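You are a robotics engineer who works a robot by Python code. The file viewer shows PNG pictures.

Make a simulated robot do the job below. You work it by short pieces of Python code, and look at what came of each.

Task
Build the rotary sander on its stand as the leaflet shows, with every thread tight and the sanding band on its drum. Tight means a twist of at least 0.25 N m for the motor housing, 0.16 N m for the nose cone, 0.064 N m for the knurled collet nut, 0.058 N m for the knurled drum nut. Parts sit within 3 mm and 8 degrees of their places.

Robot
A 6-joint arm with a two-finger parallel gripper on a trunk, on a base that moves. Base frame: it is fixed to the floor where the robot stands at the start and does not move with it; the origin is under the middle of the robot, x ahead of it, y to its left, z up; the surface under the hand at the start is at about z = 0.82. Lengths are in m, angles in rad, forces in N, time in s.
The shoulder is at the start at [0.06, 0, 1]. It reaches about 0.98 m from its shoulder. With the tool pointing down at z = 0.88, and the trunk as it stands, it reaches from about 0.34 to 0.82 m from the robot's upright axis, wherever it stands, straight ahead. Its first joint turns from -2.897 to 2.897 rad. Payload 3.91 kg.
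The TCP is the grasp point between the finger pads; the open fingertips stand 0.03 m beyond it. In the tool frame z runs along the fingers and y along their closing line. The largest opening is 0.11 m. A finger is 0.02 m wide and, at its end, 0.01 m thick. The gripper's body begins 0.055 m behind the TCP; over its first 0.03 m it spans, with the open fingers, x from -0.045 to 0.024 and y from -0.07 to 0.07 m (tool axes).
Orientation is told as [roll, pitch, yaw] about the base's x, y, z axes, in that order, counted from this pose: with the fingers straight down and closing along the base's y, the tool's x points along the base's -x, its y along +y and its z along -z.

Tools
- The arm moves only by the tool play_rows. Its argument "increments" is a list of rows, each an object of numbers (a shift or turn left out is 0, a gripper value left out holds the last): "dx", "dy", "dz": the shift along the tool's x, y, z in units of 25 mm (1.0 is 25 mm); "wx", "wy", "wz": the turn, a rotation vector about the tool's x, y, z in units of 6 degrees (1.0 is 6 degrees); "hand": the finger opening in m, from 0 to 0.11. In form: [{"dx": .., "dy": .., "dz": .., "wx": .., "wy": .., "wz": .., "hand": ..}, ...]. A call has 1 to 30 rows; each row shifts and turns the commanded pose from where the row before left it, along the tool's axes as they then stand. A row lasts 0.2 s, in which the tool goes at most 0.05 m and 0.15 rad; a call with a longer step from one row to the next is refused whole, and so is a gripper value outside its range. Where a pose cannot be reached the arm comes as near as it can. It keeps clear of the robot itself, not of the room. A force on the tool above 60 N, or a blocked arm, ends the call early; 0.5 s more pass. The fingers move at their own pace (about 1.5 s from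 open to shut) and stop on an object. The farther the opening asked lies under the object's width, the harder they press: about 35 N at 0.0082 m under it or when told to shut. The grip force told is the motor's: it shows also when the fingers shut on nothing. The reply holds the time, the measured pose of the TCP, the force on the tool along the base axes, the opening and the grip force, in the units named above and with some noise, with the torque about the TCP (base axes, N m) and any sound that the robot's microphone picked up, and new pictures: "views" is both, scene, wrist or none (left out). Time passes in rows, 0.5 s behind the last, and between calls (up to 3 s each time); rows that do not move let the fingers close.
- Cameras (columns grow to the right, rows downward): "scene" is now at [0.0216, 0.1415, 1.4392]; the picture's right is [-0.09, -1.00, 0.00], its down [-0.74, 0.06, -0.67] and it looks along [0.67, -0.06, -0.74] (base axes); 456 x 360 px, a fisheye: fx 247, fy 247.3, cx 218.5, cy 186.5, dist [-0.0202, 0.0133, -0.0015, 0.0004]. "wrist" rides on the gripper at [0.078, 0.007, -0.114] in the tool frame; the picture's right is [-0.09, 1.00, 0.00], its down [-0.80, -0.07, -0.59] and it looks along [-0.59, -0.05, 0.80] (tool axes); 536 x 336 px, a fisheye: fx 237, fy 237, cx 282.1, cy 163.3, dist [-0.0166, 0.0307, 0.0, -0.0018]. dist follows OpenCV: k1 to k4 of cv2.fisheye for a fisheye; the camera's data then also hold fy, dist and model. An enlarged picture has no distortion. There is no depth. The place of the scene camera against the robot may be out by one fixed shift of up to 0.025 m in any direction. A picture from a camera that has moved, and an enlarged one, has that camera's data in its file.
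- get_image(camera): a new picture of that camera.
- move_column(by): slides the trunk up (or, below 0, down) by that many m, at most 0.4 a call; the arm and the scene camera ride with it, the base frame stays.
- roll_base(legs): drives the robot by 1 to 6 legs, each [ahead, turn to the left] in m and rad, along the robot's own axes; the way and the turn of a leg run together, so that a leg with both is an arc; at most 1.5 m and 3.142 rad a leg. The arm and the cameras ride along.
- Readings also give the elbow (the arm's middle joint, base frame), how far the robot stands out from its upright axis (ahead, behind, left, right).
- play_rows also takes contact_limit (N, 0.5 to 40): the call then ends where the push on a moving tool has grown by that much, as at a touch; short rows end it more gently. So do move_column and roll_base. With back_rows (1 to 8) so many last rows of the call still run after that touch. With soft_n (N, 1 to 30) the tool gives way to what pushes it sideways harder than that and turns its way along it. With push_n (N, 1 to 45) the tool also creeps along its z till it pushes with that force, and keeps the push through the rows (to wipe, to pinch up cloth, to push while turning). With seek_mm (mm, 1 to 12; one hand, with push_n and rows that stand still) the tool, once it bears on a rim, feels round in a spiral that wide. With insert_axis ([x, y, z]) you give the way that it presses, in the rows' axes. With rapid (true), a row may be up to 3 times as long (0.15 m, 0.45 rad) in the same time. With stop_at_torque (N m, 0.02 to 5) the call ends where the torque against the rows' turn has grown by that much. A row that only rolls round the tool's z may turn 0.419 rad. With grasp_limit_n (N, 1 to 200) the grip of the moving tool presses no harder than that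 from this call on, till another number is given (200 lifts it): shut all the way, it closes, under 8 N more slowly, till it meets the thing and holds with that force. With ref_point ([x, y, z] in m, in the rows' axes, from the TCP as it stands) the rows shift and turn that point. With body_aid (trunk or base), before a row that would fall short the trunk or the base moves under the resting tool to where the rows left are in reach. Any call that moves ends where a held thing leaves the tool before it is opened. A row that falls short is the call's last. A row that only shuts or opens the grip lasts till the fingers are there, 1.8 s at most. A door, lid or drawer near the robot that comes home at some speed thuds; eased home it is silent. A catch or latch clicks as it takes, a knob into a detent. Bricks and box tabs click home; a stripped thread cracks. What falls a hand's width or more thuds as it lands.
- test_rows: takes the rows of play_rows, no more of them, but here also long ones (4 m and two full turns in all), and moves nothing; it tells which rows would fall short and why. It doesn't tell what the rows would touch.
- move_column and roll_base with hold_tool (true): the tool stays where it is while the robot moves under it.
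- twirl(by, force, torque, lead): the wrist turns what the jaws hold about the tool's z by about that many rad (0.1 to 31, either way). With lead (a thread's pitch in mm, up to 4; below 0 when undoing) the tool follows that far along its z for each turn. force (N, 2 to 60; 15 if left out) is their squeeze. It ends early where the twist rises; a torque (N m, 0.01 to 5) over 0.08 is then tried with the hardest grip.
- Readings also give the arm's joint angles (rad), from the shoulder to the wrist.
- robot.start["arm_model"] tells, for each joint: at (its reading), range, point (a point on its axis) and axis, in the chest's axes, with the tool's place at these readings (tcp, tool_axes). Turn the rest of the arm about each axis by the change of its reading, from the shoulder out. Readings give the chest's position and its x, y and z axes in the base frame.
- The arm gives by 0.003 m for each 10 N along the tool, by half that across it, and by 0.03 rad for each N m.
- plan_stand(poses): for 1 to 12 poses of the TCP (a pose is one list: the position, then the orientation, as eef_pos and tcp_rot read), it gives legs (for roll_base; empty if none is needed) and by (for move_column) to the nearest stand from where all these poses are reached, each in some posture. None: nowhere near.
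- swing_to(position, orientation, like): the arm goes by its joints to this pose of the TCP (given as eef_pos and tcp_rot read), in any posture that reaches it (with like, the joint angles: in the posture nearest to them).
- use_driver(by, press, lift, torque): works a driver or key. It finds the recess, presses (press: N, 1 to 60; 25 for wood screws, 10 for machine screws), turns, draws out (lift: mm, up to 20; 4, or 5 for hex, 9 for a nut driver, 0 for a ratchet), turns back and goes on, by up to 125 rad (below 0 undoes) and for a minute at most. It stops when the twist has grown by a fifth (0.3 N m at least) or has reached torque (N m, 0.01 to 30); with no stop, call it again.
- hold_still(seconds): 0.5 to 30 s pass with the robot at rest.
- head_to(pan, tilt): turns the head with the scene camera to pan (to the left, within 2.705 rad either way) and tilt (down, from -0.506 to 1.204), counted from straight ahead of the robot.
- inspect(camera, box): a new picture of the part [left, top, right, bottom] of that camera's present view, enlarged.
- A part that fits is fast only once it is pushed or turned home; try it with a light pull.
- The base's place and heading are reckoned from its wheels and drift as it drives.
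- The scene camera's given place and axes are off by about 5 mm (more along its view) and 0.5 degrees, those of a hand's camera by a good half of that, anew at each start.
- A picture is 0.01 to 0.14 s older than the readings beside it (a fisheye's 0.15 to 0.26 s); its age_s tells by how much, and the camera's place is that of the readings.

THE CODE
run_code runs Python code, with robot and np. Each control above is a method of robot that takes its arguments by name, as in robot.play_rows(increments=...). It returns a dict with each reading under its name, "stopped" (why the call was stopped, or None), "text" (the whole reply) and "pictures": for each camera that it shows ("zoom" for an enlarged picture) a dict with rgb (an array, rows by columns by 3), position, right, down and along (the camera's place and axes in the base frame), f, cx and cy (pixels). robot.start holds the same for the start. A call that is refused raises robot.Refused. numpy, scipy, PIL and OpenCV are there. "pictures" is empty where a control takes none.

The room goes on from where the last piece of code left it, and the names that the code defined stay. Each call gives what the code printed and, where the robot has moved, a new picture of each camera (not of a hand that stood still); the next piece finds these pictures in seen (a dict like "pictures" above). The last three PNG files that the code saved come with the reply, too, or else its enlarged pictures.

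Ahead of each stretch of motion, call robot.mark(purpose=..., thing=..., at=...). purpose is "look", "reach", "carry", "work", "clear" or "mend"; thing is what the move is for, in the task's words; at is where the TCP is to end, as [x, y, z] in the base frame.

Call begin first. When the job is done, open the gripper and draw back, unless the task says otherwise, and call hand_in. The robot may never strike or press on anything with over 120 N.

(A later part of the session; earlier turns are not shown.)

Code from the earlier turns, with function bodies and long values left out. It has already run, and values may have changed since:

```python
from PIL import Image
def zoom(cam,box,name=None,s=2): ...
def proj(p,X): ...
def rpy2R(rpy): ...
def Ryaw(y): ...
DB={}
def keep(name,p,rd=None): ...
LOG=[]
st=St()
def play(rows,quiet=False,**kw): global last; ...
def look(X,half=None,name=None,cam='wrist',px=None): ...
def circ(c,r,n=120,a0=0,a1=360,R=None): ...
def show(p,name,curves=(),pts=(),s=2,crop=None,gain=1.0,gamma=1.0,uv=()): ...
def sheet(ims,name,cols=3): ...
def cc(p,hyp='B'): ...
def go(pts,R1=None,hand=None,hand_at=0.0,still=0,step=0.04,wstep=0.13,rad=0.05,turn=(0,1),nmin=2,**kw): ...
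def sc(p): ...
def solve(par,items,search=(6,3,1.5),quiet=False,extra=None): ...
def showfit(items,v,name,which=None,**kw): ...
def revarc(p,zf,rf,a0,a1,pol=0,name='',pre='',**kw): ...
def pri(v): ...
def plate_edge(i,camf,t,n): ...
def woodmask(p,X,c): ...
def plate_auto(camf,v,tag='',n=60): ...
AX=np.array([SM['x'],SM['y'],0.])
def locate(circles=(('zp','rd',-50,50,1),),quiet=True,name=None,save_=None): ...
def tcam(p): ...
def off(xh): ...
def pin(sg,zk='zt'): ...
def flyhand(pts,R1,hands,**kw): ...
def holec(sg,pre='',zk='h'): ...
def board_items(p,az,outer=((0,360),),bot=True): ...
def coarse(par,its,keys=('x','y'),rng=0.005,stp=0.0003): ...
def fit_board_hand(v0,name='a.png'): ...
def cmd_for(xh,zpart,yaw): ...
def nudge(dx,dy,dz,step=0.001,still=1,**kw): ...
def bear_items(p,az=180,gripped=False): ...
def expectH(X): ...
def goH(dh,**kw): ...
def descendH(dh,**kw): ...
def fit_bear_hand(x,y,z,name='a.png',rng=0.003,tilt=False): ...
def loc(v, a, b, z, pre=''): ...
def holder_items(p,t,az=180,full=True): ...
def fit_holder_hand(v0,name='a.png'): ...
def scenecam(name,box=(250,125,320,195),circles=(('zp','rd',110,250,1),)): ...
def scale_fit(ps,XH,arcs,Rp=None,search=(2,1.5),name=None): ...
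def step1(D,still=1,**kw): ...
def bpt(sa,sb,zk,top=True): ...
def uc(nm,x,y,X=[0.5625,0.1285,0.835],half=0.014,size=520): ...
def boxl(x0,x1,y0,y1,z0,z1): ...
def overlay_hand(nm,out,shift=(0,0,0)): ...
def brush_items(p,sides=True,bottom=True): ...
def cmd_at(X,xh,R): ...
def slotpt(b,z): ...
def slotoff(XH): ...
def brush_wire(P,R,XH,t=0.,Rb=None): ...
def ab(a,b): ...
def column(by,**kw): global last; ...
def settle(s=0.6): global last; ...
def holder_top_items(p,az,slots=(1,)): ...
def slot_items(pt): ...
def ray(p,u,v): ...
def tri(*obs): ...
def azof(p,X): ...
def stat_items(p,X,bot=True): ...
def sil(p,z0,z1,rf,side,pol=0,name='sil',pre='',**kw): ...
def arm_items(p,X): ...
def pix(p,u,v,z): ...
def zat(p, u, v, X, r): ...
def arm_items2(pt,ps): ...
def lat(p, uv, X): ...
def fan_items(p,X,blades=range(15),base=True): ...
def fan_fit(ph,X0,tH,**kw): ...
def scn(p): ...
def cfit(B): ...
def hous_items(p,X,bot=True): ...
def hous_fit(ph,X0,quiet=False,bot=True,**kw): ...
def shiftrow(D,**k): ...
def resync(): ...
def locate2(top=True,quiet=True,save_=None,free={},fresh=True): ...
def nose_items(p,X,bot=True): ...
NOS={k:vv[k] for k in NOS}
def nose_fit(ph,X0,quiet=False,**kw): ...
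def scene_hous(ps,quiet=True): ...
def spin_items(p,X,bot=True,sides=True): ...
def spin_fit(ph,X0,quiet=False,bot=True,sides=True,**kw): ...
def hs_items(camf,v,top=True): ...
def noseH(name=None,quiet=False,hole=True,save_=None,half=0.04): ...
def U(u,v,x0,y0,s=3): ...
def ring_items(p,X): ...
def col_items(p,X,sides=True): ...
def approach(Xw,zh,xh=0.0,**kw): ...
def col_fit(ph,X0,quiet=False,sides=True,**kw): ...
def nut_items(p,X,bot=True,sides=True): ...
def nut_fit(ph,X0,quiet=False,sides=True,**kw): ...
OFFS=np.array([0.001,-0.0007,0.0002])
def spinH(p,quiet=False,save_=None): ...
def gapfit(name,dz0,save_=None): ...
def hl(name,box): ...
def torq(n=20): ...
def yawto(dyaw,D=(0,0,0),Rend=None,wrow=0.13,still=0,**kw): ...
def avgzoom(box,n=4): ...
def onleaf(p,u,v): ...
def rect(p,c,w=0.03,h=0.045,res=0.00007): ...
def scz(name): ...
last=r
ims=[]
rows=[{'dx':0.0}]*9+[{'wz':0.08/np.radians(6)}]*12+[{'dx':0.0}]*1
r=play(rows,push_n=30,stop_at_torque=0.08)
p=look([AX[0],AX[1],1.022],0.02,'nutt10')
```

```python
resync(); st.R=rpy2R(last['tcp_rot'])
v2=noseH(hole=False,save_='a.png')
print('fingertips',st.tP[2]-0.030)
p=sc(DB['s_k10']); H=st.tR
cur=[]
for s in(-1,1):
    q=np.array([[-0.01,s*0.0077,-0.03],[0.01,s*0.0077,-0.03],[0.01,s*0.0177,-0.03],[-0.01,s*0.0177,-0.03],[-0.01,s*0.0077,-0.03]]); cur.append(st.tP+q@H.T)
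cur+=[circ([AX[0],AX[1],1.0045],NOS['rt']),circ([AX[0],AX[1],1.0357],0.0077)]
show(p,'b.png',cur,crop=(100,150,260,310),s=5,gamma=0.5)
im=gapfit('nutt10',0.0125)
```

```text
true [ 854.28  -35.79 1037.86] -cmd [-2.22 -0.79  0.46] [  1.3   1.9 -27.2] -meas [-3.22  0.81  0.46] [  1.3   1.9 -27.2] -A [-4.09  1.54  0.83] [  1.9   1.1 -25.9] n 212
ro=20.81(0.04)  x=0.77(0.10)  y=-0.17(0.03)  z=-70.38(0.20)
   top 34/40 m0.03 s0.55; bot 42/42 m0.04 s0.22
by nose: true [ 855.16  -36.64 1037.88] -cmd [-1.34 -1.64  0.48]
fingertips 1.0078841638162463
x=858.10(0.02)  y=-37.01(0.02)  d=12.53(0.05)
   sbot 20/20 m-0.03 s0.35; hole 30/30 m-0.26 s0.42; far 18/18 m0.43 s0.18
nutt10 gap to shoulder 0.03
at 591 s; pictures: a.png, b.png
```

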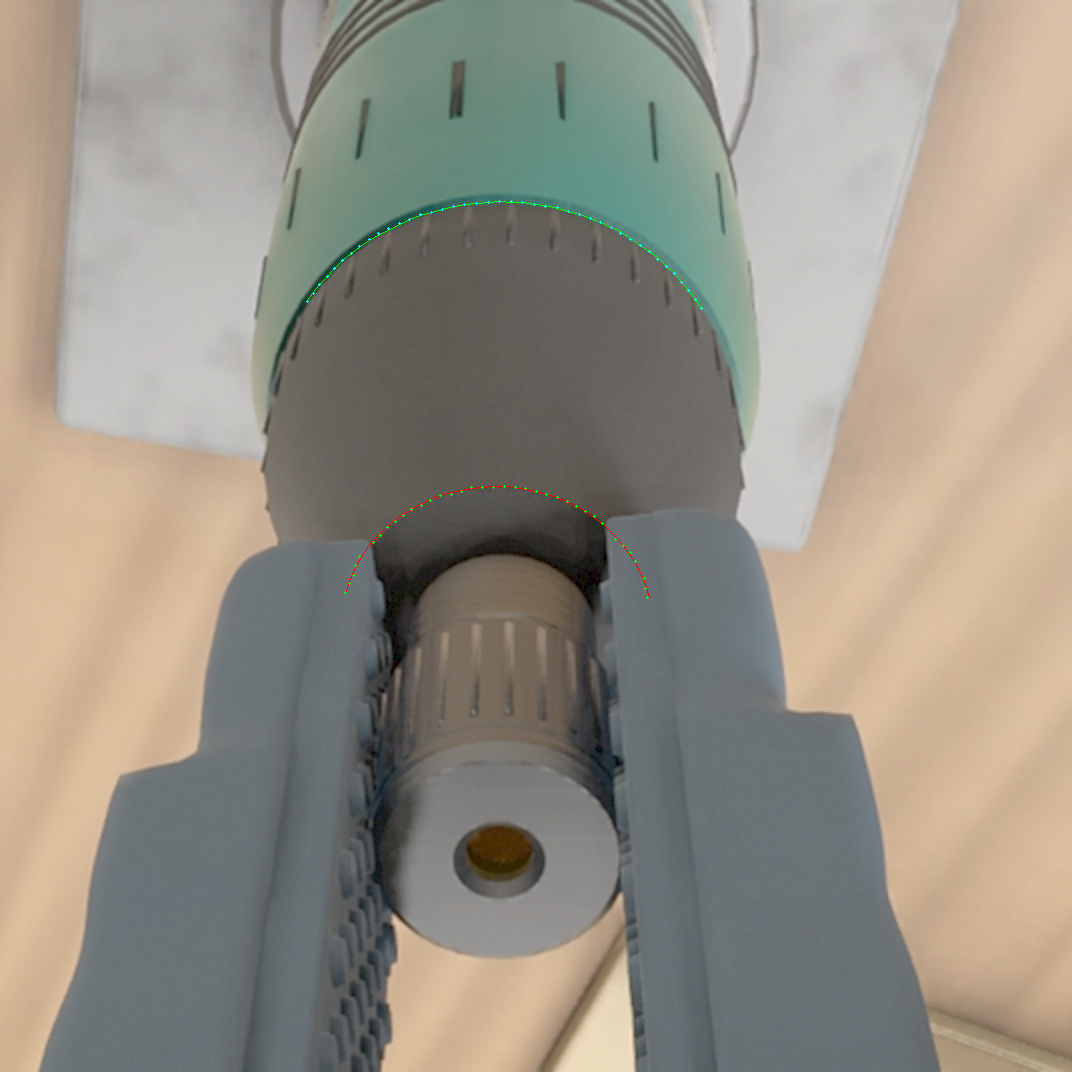

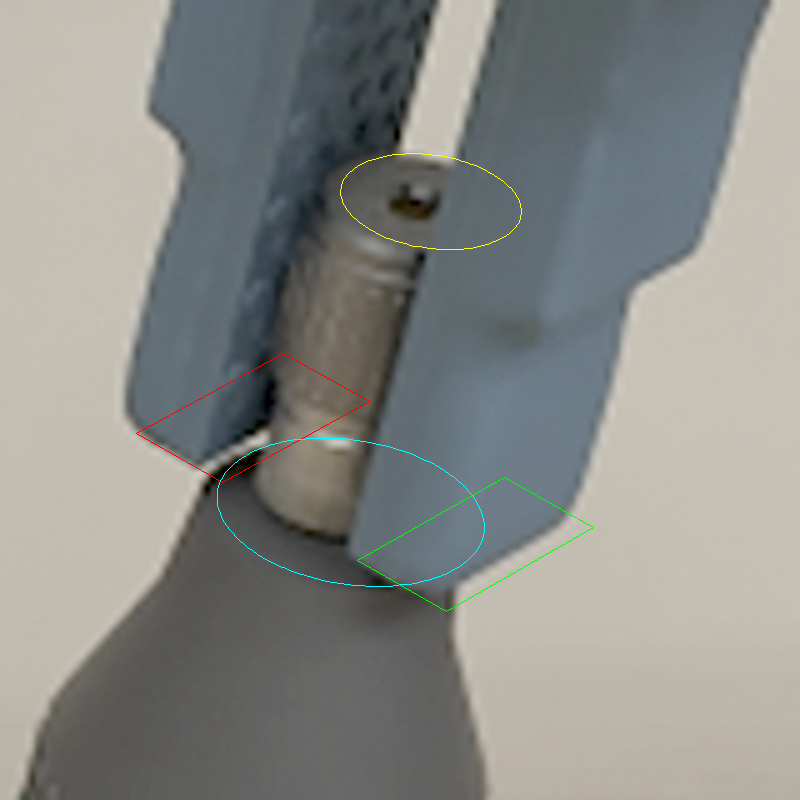

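```python
r=play([{'wz':0.045/np.radians(6)}]*12,stop_at_torque=0.085)
print(r['text'])
```

```text
t=593.7 P=[0.8574, -0.0365, 1.0374] rot=[-0.009, 0.012, 1.957] F=[-0.5, 0.5, 3.2] T=[-0.01, 0.04, 0.03] gap=0.0154 grip=34.9
time: 593.7
eef_pos: [0.8574, -0.0365, 1.0374]
tcp_rot: [-0.009, 0.012, 1.957]
wrist_force: [-0.5, 0.5, 3.2]
ft_torque: [-0.01, 0.04, 0.03]
finger_gap: 0.0154
grip_force: 34.9
joint angles: [0.267, 0.597, 0.0, 1.258, -0.01, 1.278, -1.881]
elbow: [0.489, -0.0609, 1.3084]
joints allow a turn about the tool's z of: [4.887, -1.047]
trunk travel left (down, up): [-0.425, 0.185]
robot x, y, heading: [0.1775, -0.1023, 0.343]
stands out: [0.718, 0.26, 0.263, 0.268]
chest position: [0.1786, -0.0996, 1.0001]
chest axes: [[0.9426, 0.3338, 0.0001], [-0.3338, 0.9426, -0.0001], [-0.0001, 0.0, 1.0]]
head pan, tilt: [-0.087, 0.831]
at 594 s; pictures: scene, wrist
```

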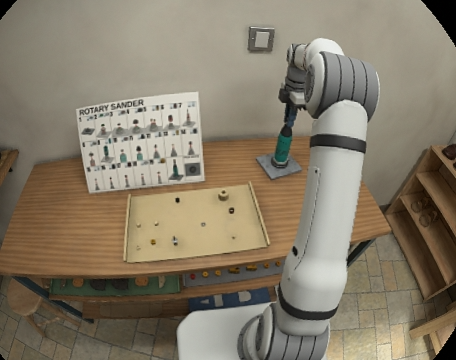

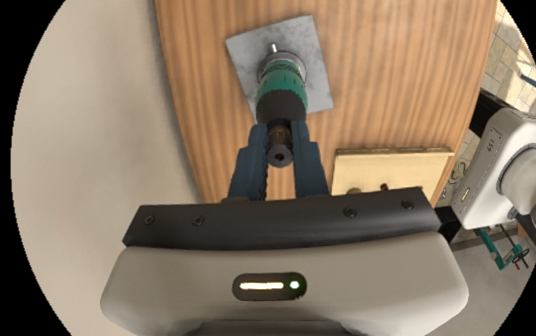

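```python
def tq(n=6):
    global last
    T=[];F=[]
    for i in range(n):
        last=robot.hold_still(seconds=0.5); T.append(last['ft_torque']); F.append(last['mean force'])
        if 'heard' in last['text']: print([l for l in last['text'].split('\n') if 'heard' in l])
    T=np.array(T); print('Tz',T[:,2],'mean',np.round(T.mean(0),3),'F',np.round(F[0],1),np.round(F[-1],1),'z',last['eef_pos'])
r=play([{'dz':0.08}]*6+[{'dx':0.0}]*3)
p=look([AX[0],AX[1],1.022],0.02,'nutt11'); show(p,'a.png',gamma=0.7)
scz('s_k11'); show(DB['s_k11'],'b.png',crop=(100,150,260,310),s=5,gamma=0.6)
```

```text
t=595.5 P=[0.8578, -0.0365, 1.0373] rot=[-0.011, 0.014, 1.958] F=[-1.5, -0.7, 26.1] T=[0.01, 0.23, -0.01] gap=0.0154 grip=34.9 meanF=[-1.73, -0.17, 25.57]
at 596 s; pictures: scene, wrist, a.png, b.png
```

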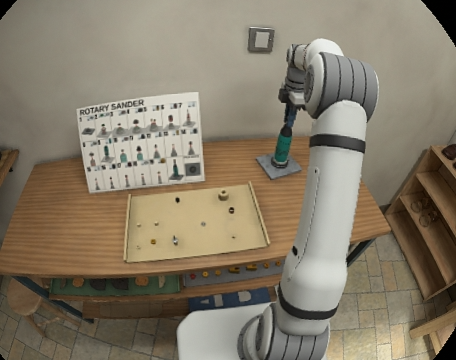

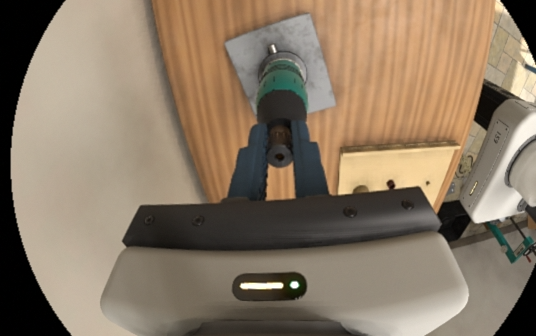

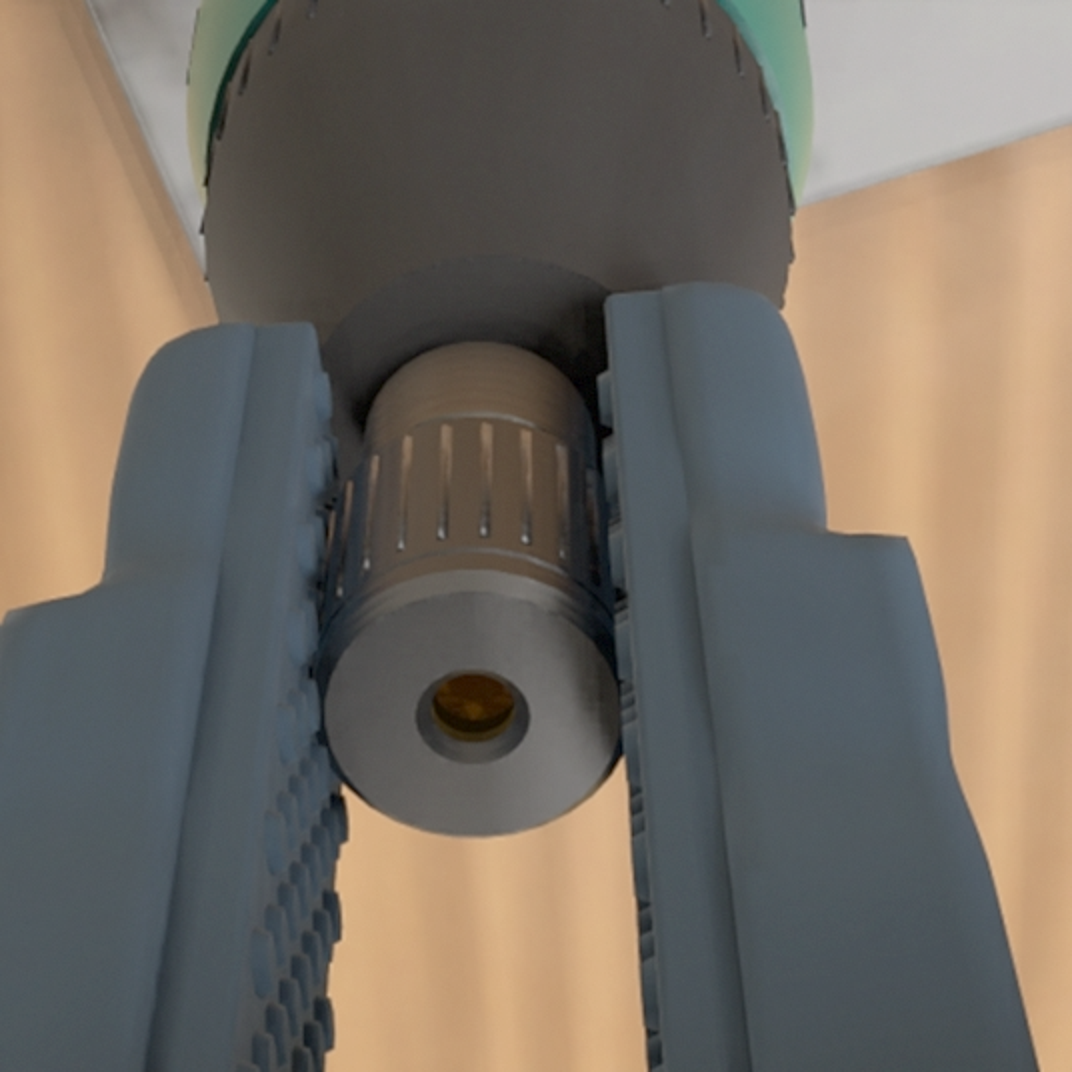

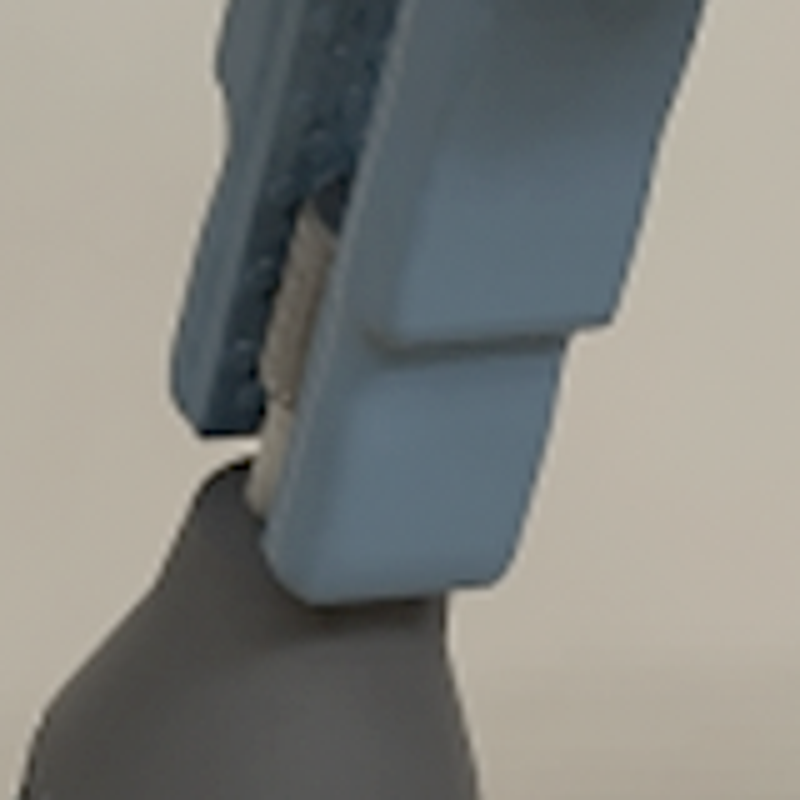

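```python
r=play([{'wz':0.03/np.radians(6)}]*6,stop_at_torque=0.16)
tq(4)
```

```text
t=597.7 P=[0.855, -0.0366, 1.0365] rot=[-0.017, 0.011, 1.779] F=[-1.3, 0.2, 25.2] T=[-0.01, 0.16, 0.04] gap=0.0154 grip=35.4
Tz [ 0.04  0.04  0.03 -0.05] mean [-0.028  0.128  0.015] F [-0.7 -0.3 24.9] [-0.7 -0.1 25.2] z [0.855, -0.0366, 1.0365]
at 600 s; pictures: scene, wrist
```

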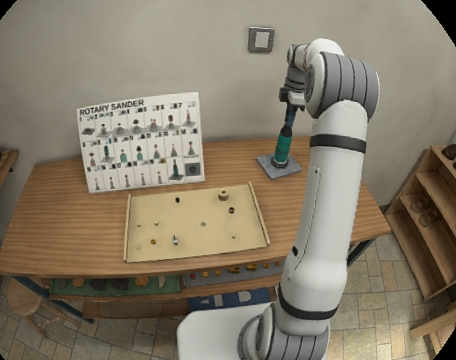

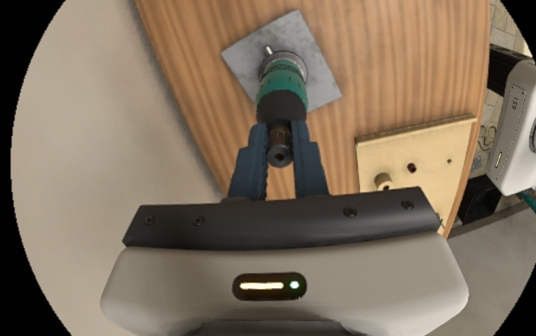

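```python
for thr in (0.10,0.075,0.055,0.04,0.025):
    r=play([{'wz':0.06/np.radians(6)}]*5,stop_at_torque=thr); print(thr)
    if r['stopped']: break
tq(3)
```

```text
t=600.6 P=[0.8574, -0.0364, 1.0376] rot=[-0.014, 0.008, 1.731] F=[-1.3, -0.8, 3.0] T=[-0.09, 0.21, -0.01] gap=0.0154 grip=34.7 STOP:stopped in row 3: the torque grew by the amount asked; the commanded pose is now the measured one
0.1
Tz [ 0.   -0.04  0.  ] mean [-0.077  0.177 -0.013] F [-1.8 -1.2  2.3] [-1.3 -0.8  3.8] z [0.8574, -0.0363, 1.0376]
at 602 s; pictures: scene, wrist
```

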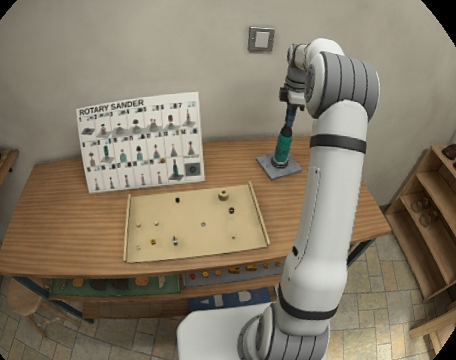

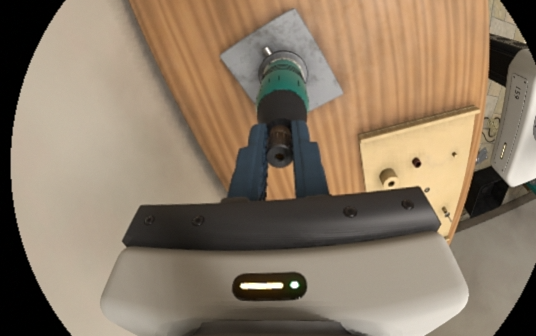

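```python
r=play([{'hand':0.0195},{'dx':0.0},{'dx':0.0},{'dx':0.0}])
tq(2)
scz('s_k12'); show(DB['s_k12'],'b.png',crop=(100,150,260,310),s=5,gamma=0.6)
```

```text
t=603.1 P=[0.8575, -0.0364, 1.0357] rot=[-0.017, 0.008, 1.731] F=[-0.1, -0.3, 0.0] T=[-0.01, -0.03, 0.03] gap=0.0195 grip=0.1 meanF=[-0.03, -0.01, 0.67]
Tz [ 0.02 -0.01] mean [0.01  0.015 0.005] F [-0.1  0.1 -0. ] [-0.2 -0.4  0.2] z [0.8576, -0.0364, 1.0357]
at 604 s; pictures: scene, wrist, b.png
```

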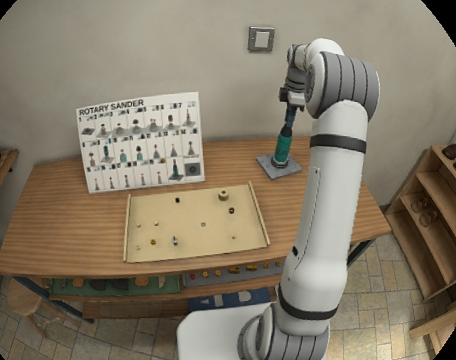

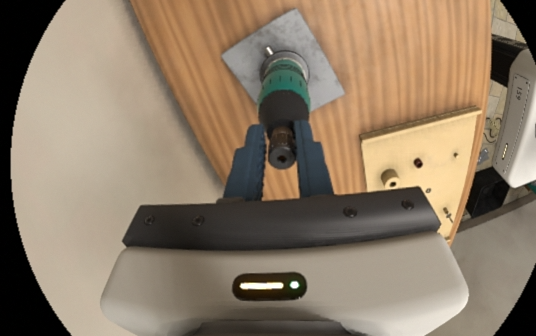

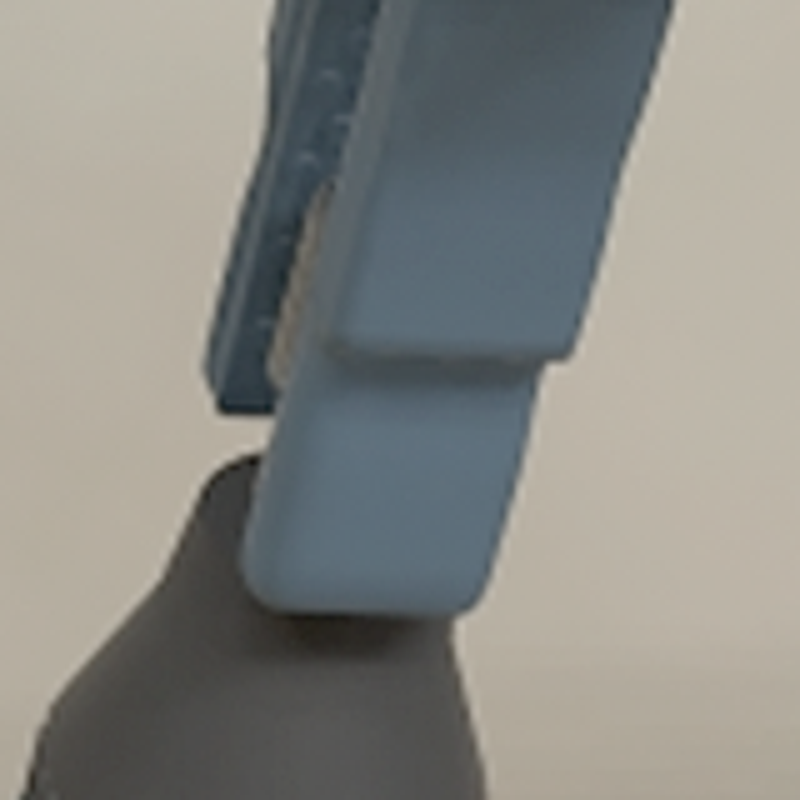

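```python
resync(); st.R=rpy2R(last['tcp_rot']); y=last['tcp_rot'][2]
r=go([st.P+[0,0,0.007]],Ryaw(y),step=0.003,still=1)
r=play([{'hand':0.0},{'dx':0.0},{'dx':0.0}]+[{'dz':0.08}]*7+[{'dx':0.0}]*3)
p=look([AX[0],AX[1],1.022],0.02,'nutt13'); show(p,'a.png',gamma=0.7)
```

```text
t=605.2 P=[0.8583, -0.0362, 1.0431] rot=[-0.003, -0.003, 1.732] F=[0.0, -0.2, -0.6] T=[0.05, 0.02, 0.01] gap=0.0195 grip=0.1
  rows 5 meas-cmd mm [ 1.7 -1.4  0.4] mrad [ 3.4 -2.5  1. ]
t=608.4 P=[0.8576, -0.0373, 1.0426] rot=[-0.005, -0.001, 1.732] F=[-0.2, -0.5, 24.1] T=[-0.04, 0.17, -0.02] gap=0.0154 grip=34.8 meanF=[-0.4, 0.04, 24.81]
at 608 s; pictures: scene, wrist, a.png
```

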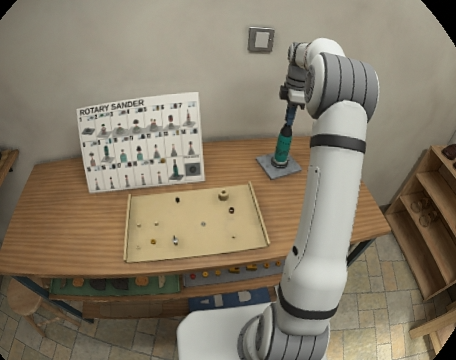

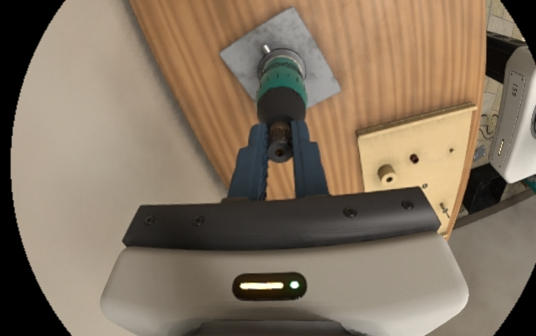

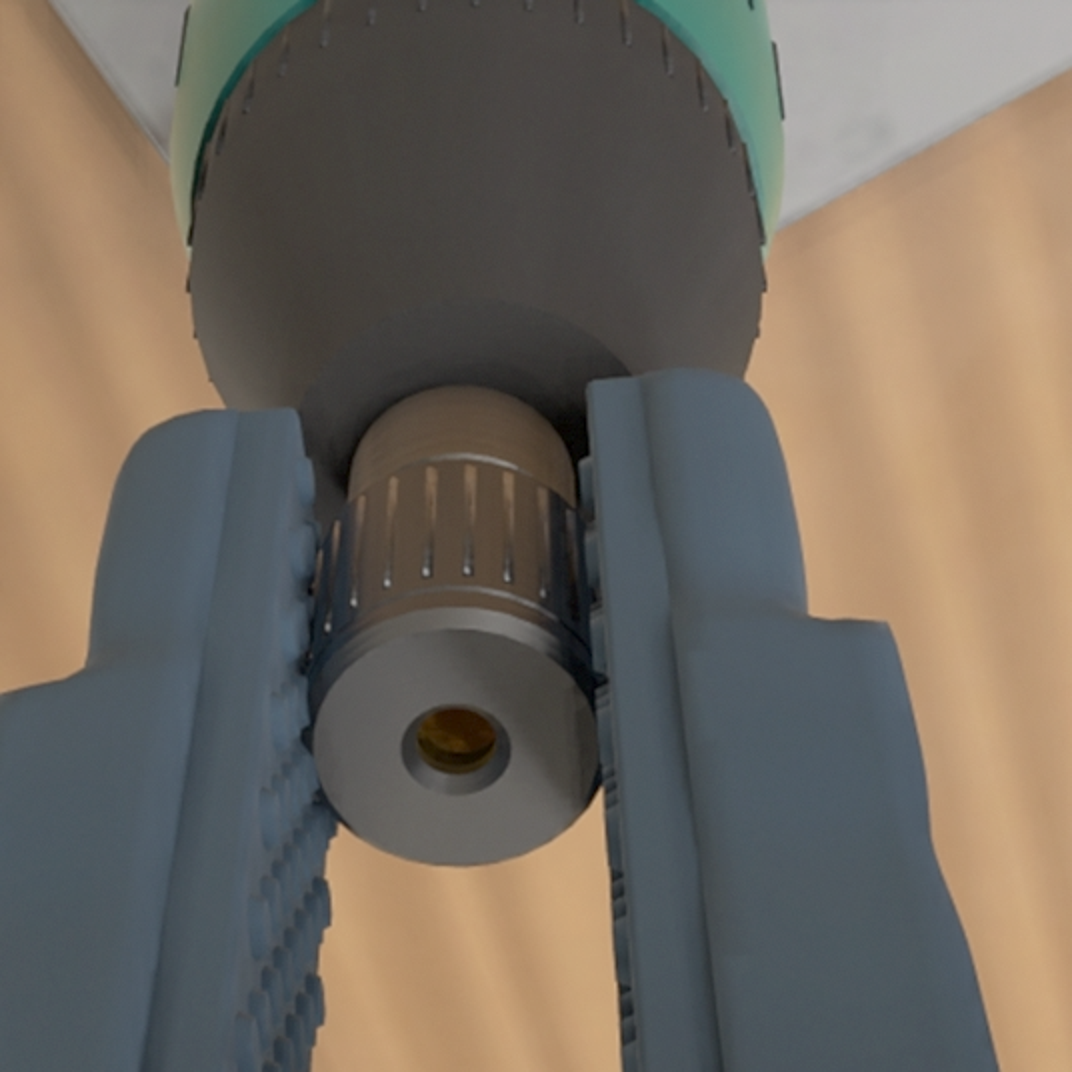

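```python
r=play([{'wz':0.06/np.radians(6)}]*18,stop_at_torque=0.15)
tq(2)
```

```text
t=613.0 P=[0.8577, -0.0377, 1.0422] rot=[-0.003, -0.005, 0.652] F=[-1.9, 0.4, 22.3] T=[0.02, 0.07, 0.03] gap=0.0155 grip=34.4
Tz [ 0.02 -0.03] mean [ 0.035  0.055 -0.005] F [-0.6 -0.2 21.9] [-1.4 -0.6 21.9] z [0.8576, -0.0376, 1.0422]
at 614 s; pictures: scene, wrist
```

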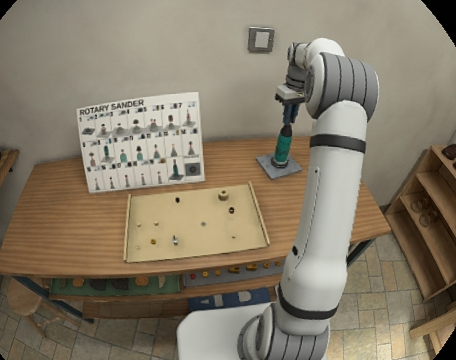

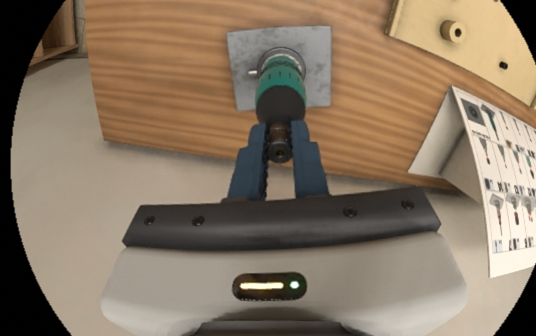

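```python
r=play([{'dz':0.08},{'dx':0.0}],quiet=True)
for thr in (0.10,0.08,0.06,0.04):
    r=play([{'wz':0.06/np.radians(6)}]*6,stop_at_torque=thr); print(thr)
    if r['stopped']: break
```

```text
t=615.7 P=[0.8582, -0.0363, 1.0424] rot=[-0.003, -0.006, 0.567] F=[-2.1, -1.7, 0.5] T=[-0.01, 0.19, 0.0] gap=0.0155 grip=35.2 STOP:stopped in row 3: the torque grew by the amount asked; the commanded pose is now the measured one
0.1
at 616 s; pictures: scene, wrist
```

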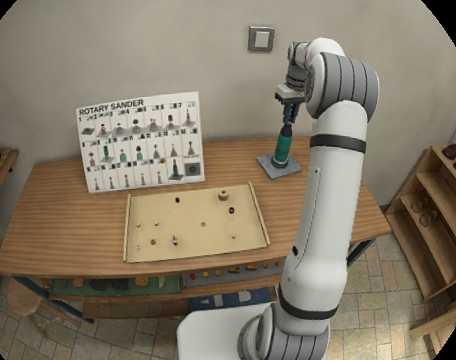

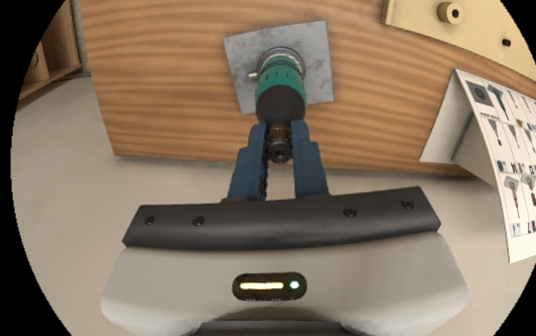

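```python
w=lambda a:a/np.radians(6)
rows=[{'dz':0.14}]*4+[{'dx':0.0}]+[{'wz':w(0.06)}]*9+[{'dx':0.0}]
r=play(rows)
r=play([{'dz':-0.14,'wz':w(0.03)}]*4+[{'hand':0.027},{'dx':0.0},{'dx':0.0}])
resync(); st.R=rpy2R(last['tcp_rot'])
p=look([AX[0],AX[1],1.022],0.02,'nutt14'); im=gapfit('nutt14',0.0125); show(p,'a.png',gamma=0.7)
sheet([show(DB[k],None,s=1,gamma=0.8) for k in ['sp_mand','f_mand','h_mand','w20mandrel']],'b.png',2)
```

```text
t=619.1 P=[0.8577, -0.0367, 1.0367] rot=[-0.002, -0.017, 0.034] F=[-1.5, 0.8, 20.8] T=[0.0, 0.02, 0.01] gap=0.0155 grip=34.9
t=620.7 P=[0.8595, -0.0361, 1.0417] rot=[0.006, -0.005, -0.095] F=[0.4, 0.1, 0.8] T=[0.0, 0.0, -0.01] gap=0.0267 grip=0.0 meanF=[0.06, -0.12, 0.35]
x=855.21(0.02)  y=-36.97(0.02)  d=12.43(0.04)
   sbot 20/20 m0.00 s0.18; hole 21/30 m-0.54 s0.44; far 18/18 m0.24 s0.32
nutt14 gap to shoulder -0.07
at 621 s; pictures: scene, wrist, a.png, b.png
```

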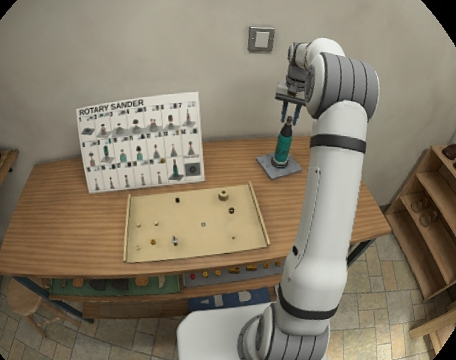

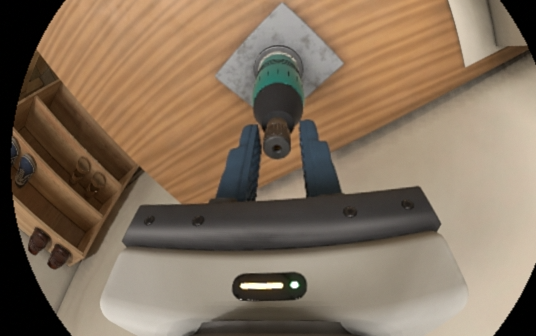

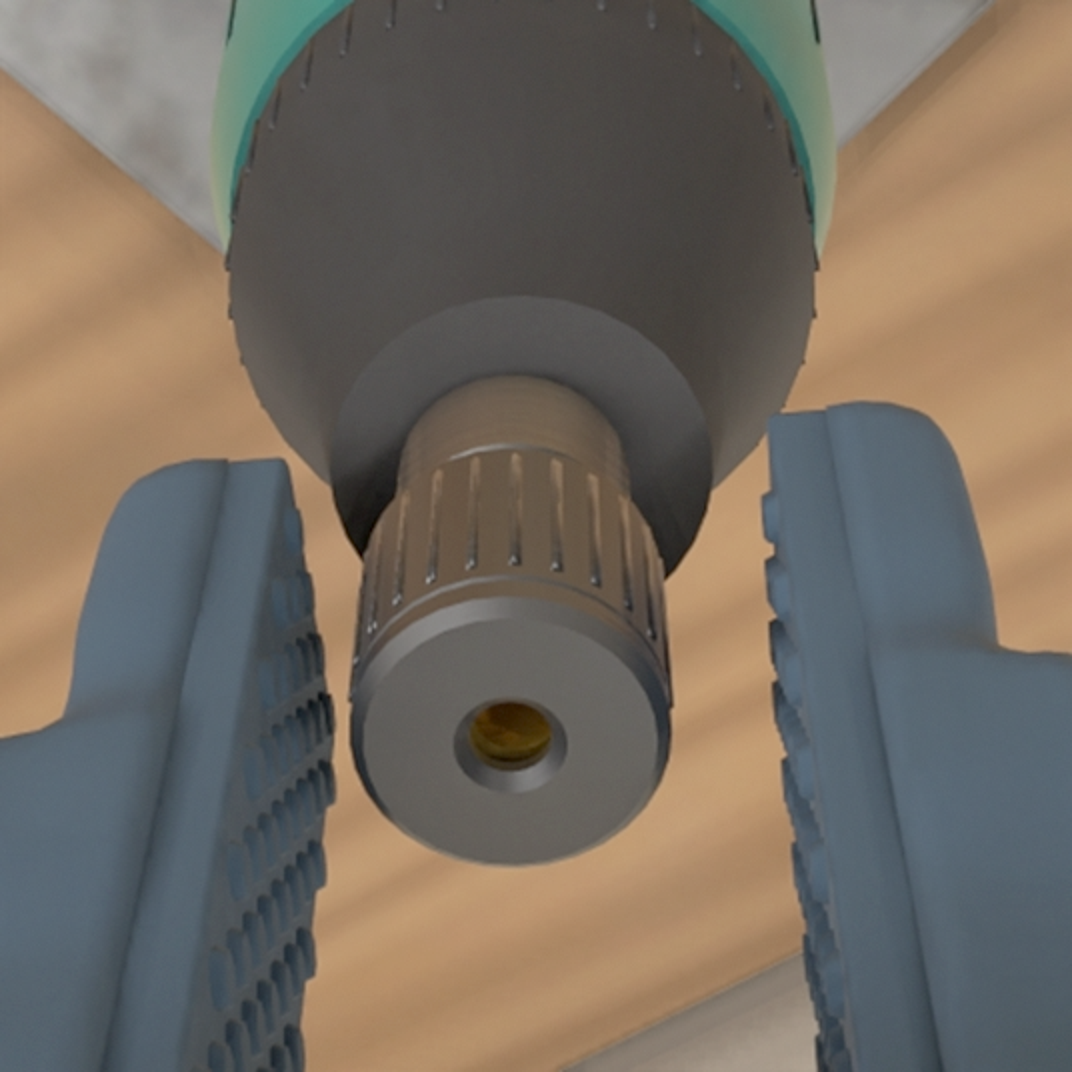

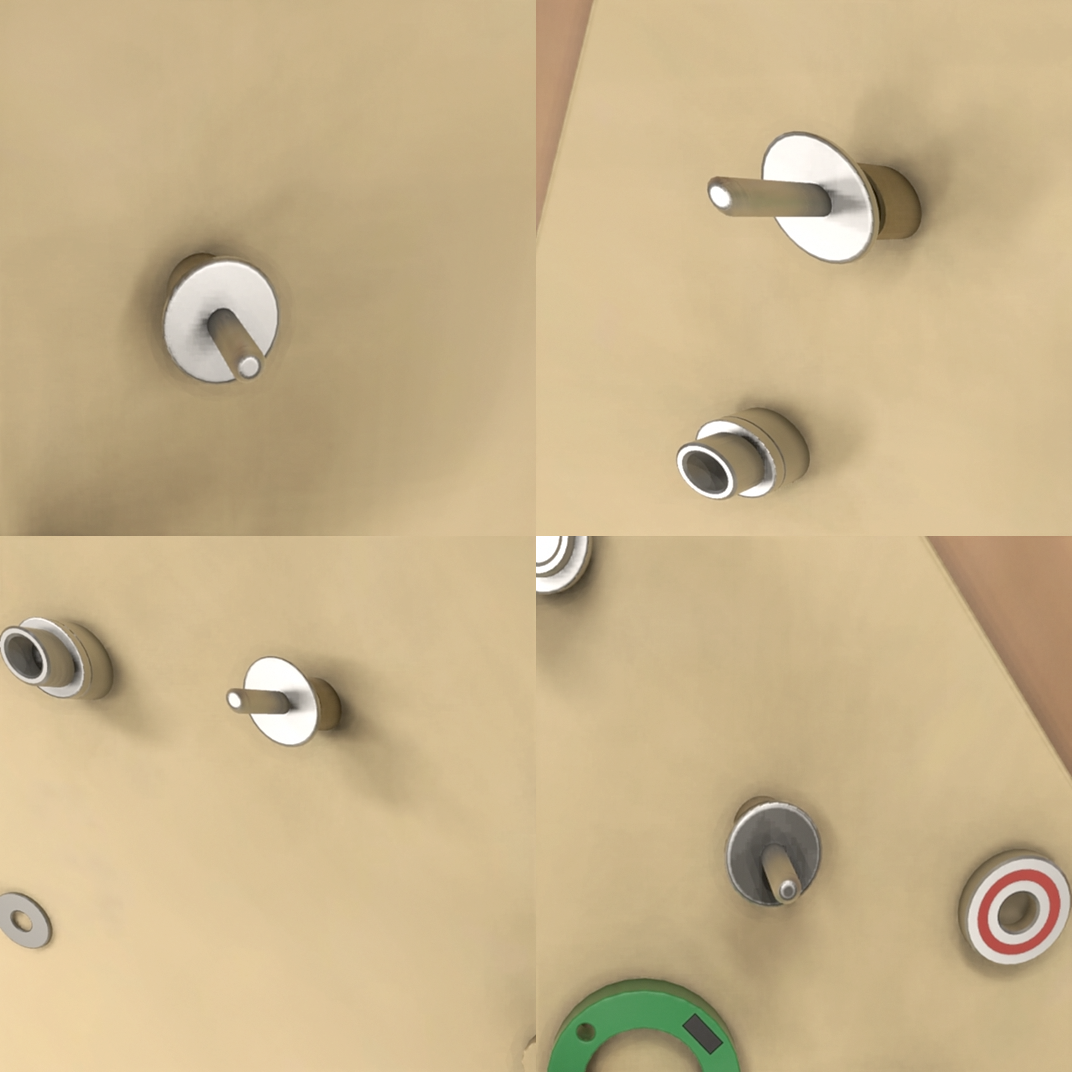

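```python
P4=[cc(DB[k]) for k in ['sp_mand','f_mand','h_mand','w20mandrel']]
tops=[(249,366),(719-536,196),(234,700-536),(788-536,888-536)]
fl=[(221,319),(819-536,196),(281,701-536),(774-536,853-536)]
T,e=tri(*[(p,*uv) for p,uv in zip(P4,tops)]); print(T,e)
F,e=tri(*[(p,*uv) for p,uv in zip(P4,fl)]); print(F,e)
for p in P4: print(np.round(p['position'],3),p['f'],p['eef'],p['rpy'])
r=robot.get_image(camera='scene')['pictures']['scene']; u,v=proj(r,F)
p=avgzoom([u-19,v-19,u+19,v+19]); keep('s_mand',p); show(p,'a.png',s=4,crop=(128,100,328,340))
p=avgzoom([88,158,126,196]); c=onleaf(p,112,72); a=rect(p,c,0.04,0.04,0.00005); Image.fromarray(a).save('b.png'); show(p,'c.png')
```

```text
[0.4508 0.2213 0.8744] [array([-14.2,  10.1]), array([7.8, 4.9]), array([0.4, 0.7]), array([ 6.2, 10.1])]
[0.4505 0.2214 0.8508] [array([-12.4,  10.2]), array([5.4, 6.3]), array([2., 1.]), array([6.7, 9.1])]
[0.414 0.228 1.002] 1046.9 [0.4702 0.1694 0.8879] [-0.002  0.002 -0.699]
[0.486 0.289 0.997] 774.4 [0.5585 0.2529 0.8828] [-0.002  0.    -0.354]
[0.41  0.302 1.083] 860.4 [0.4813 0.3402 0.9691] [-0.005  0.002  0.603]
[0.457 0.181 1.032] 1054.6 [0.4854 0.2572 0.9179] [ 0.    -0.002  1.312]
at 621 s; pictures: a.png, b.png, c.png
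```

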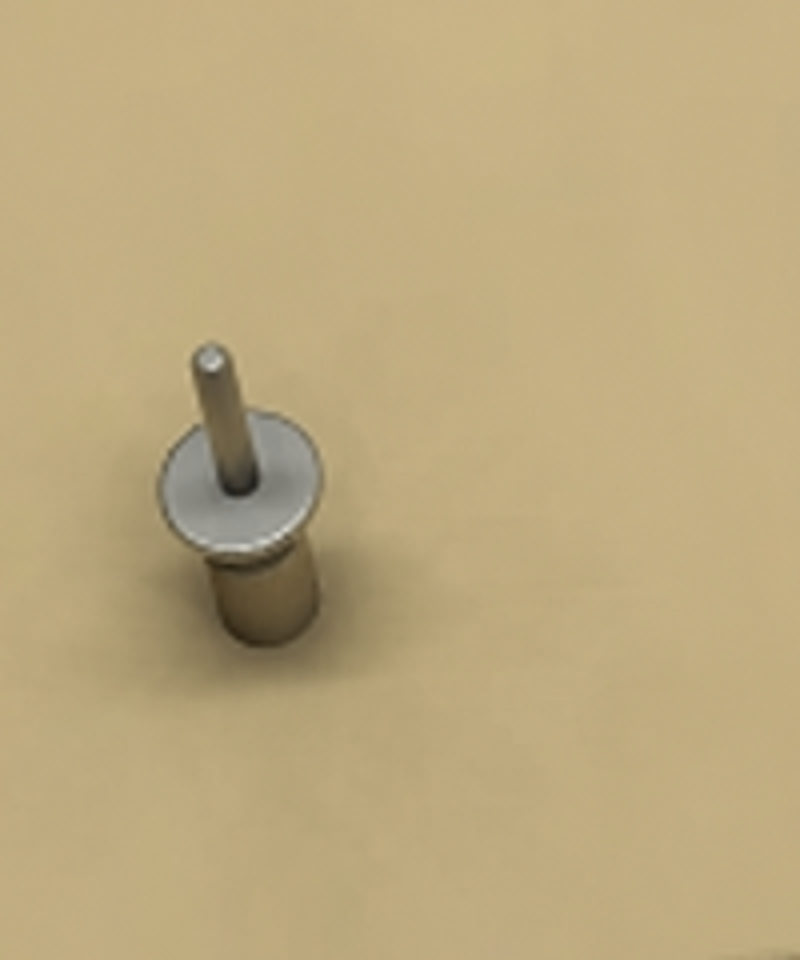

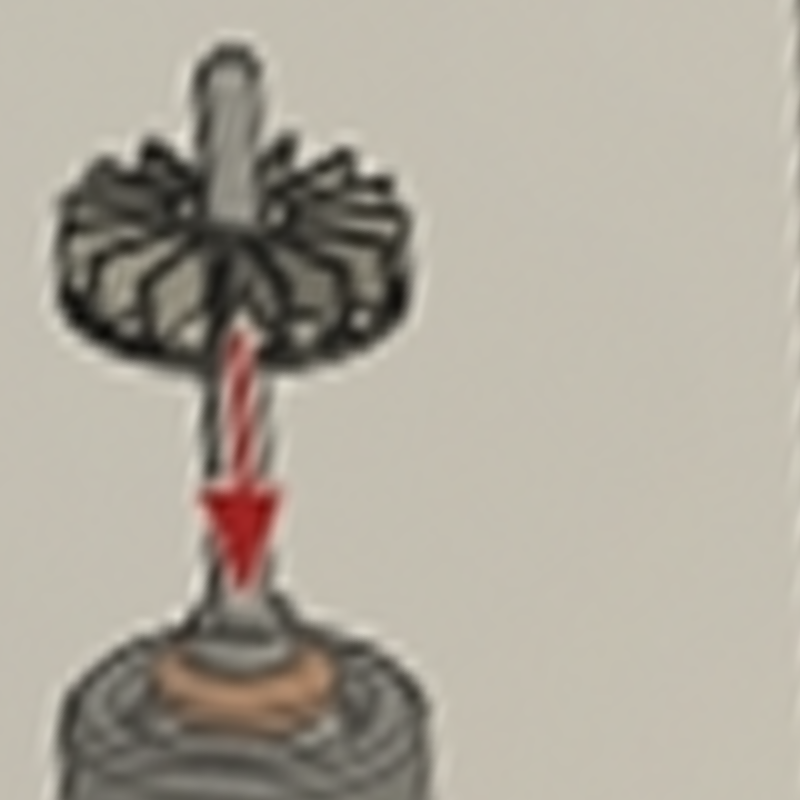

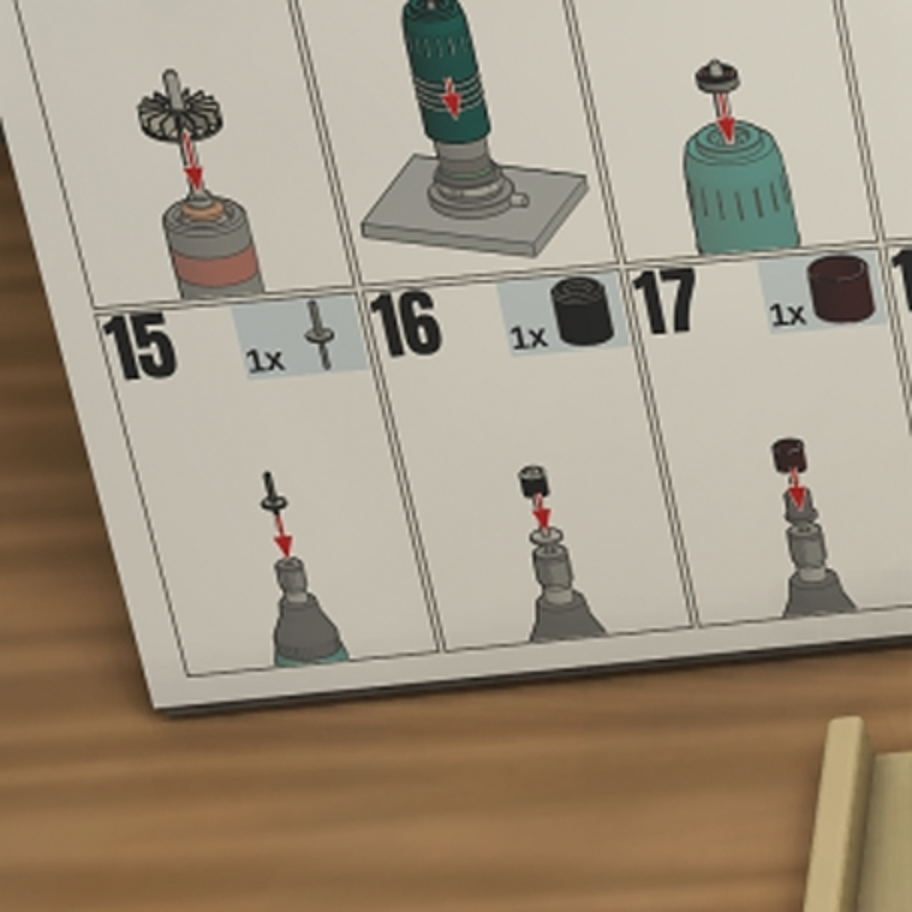

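```python
print(OFFS)
def shifted(p,pre):
    def f(v): 
        q=dict(p); q['position']=p['position']+np.array([v[pre+'dx'],v[pre+'dy'],0]); return q
    return f
its=[];par=dict(x=0.4505,y=0.2214,z=(0.8508,0.002),a=(0,0.02),b=(0,0.02),h=(0.0236,0.002),rf=(0.008,0.001),rr=(0.002,0.0005))
for i,(p,uv) in enumerate(zip(P4,fl)):
    d=F-pix(p,2*uv[0],2*uv[1],F[2]); pre='p%d'%i; par[pre+'dx']=(d[0],0.002); par[pre+'dy']=(d[1],0.002); c=shifted(p,pre); a=azof(p,F); k=dict(gamma=0.8,minG=0.5)
    its+=[revarc(c,-0.0004,'rf',a+115,a+160,0,'far',n=10,**k),revarc(c,-0.0004,'rf',a+200,a+245,0,'far',n=10,**k),revarc(c,-0.0004,'rf',a+75,a+105,0,'s',n=6,**k),revarc(c,-0.0004,'rf',a-105,a-75,0,'s',n=6,**k),
          revarc(c,0.0,'rr',a-60,a+60,0,'foot',n=8,**k),revarc(c,lambda v:v.h-0.0007,'rr',a+120,a+240,0,'tip',n=8,**k)]
    its+=[sil(c,0.001,0.021,'rr',s,0,n=16,**k) for s in(-1,1)]
v=solve(par,its,(5,3,1.5)); MF=v
sheet([showfit(its,v,None,which=p,s=3,crop=(uv[0]-120,uv[1]-90,uv[0]+110,uv[1]+90)) for p,uv in zip(P4,fl)],'a.png',2)
```

```text
[ 0.001  -0.0007  0.0002]
z=851.09(1.16)  a=-3.66(1.10)  b=8.94(1.05)  h=21.09(0.19)  rf=7.40(0.06)  rr=2.00(0.02)  p0dx=-0.58(0.29)  p0dy=-1.67(0.04)  p1dx=0.72(0.29)  p1dy=0.78(0.55)  p2dx=-0.26(0.19)  p2dy=0.51(0.39)  p3dx=-0.75(0.04)  p3dy=1.04(0.25)
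   far 10/10 m0.29 s0.21; far 9/10 m0.02 s0.32; s 4/6 m0.44 s0.67; s 6/6 m0.16 s0.11; foot 8/8 m0.23 s0.19; tip 5/8 m0.34 s0.71; sil 16/16 m0.14 s0.09; sil 16/16 m0.09 s0.14; far 10/10 m-0.04 s0.11; far 10/10 m-0.19 s0.12; s 6/6 m-0.08 s0.07; s 6/6 m-0.16 s0.10; foot 2/8 m-1.07 s0.14; tip 0/8 m1.00 s0.00; sil 16/16 m-0.07 s0.15; sil 15/16 m-0.14 s0.28; far 10/10 m-0.28 s0.27; far 10/10 m0.02 s0.06; s 6/6 m-0.44 s0.06; s 6/6 m0.10 s0.03; foot 7/8 m-0.19 s0.24; tip 5/8 m0.09 s0.77; sil 15/16 m0.07 s0.29; sil 16/16 m0.24 s0.12; far 9/10 m0.03 s0.50; far 10/10 m0.20 s0.34; s 6/6 m0.45 s0.28; s 3/6 m0.39 s0.81; foot 5/8 m0.61 s0.57; tip 7/8 m-0.21 s0.47; sil 16/16 m0.02 s0.34; sil 16/16 m-0.27 s0.28
at 621 s; pictures: a.png
```

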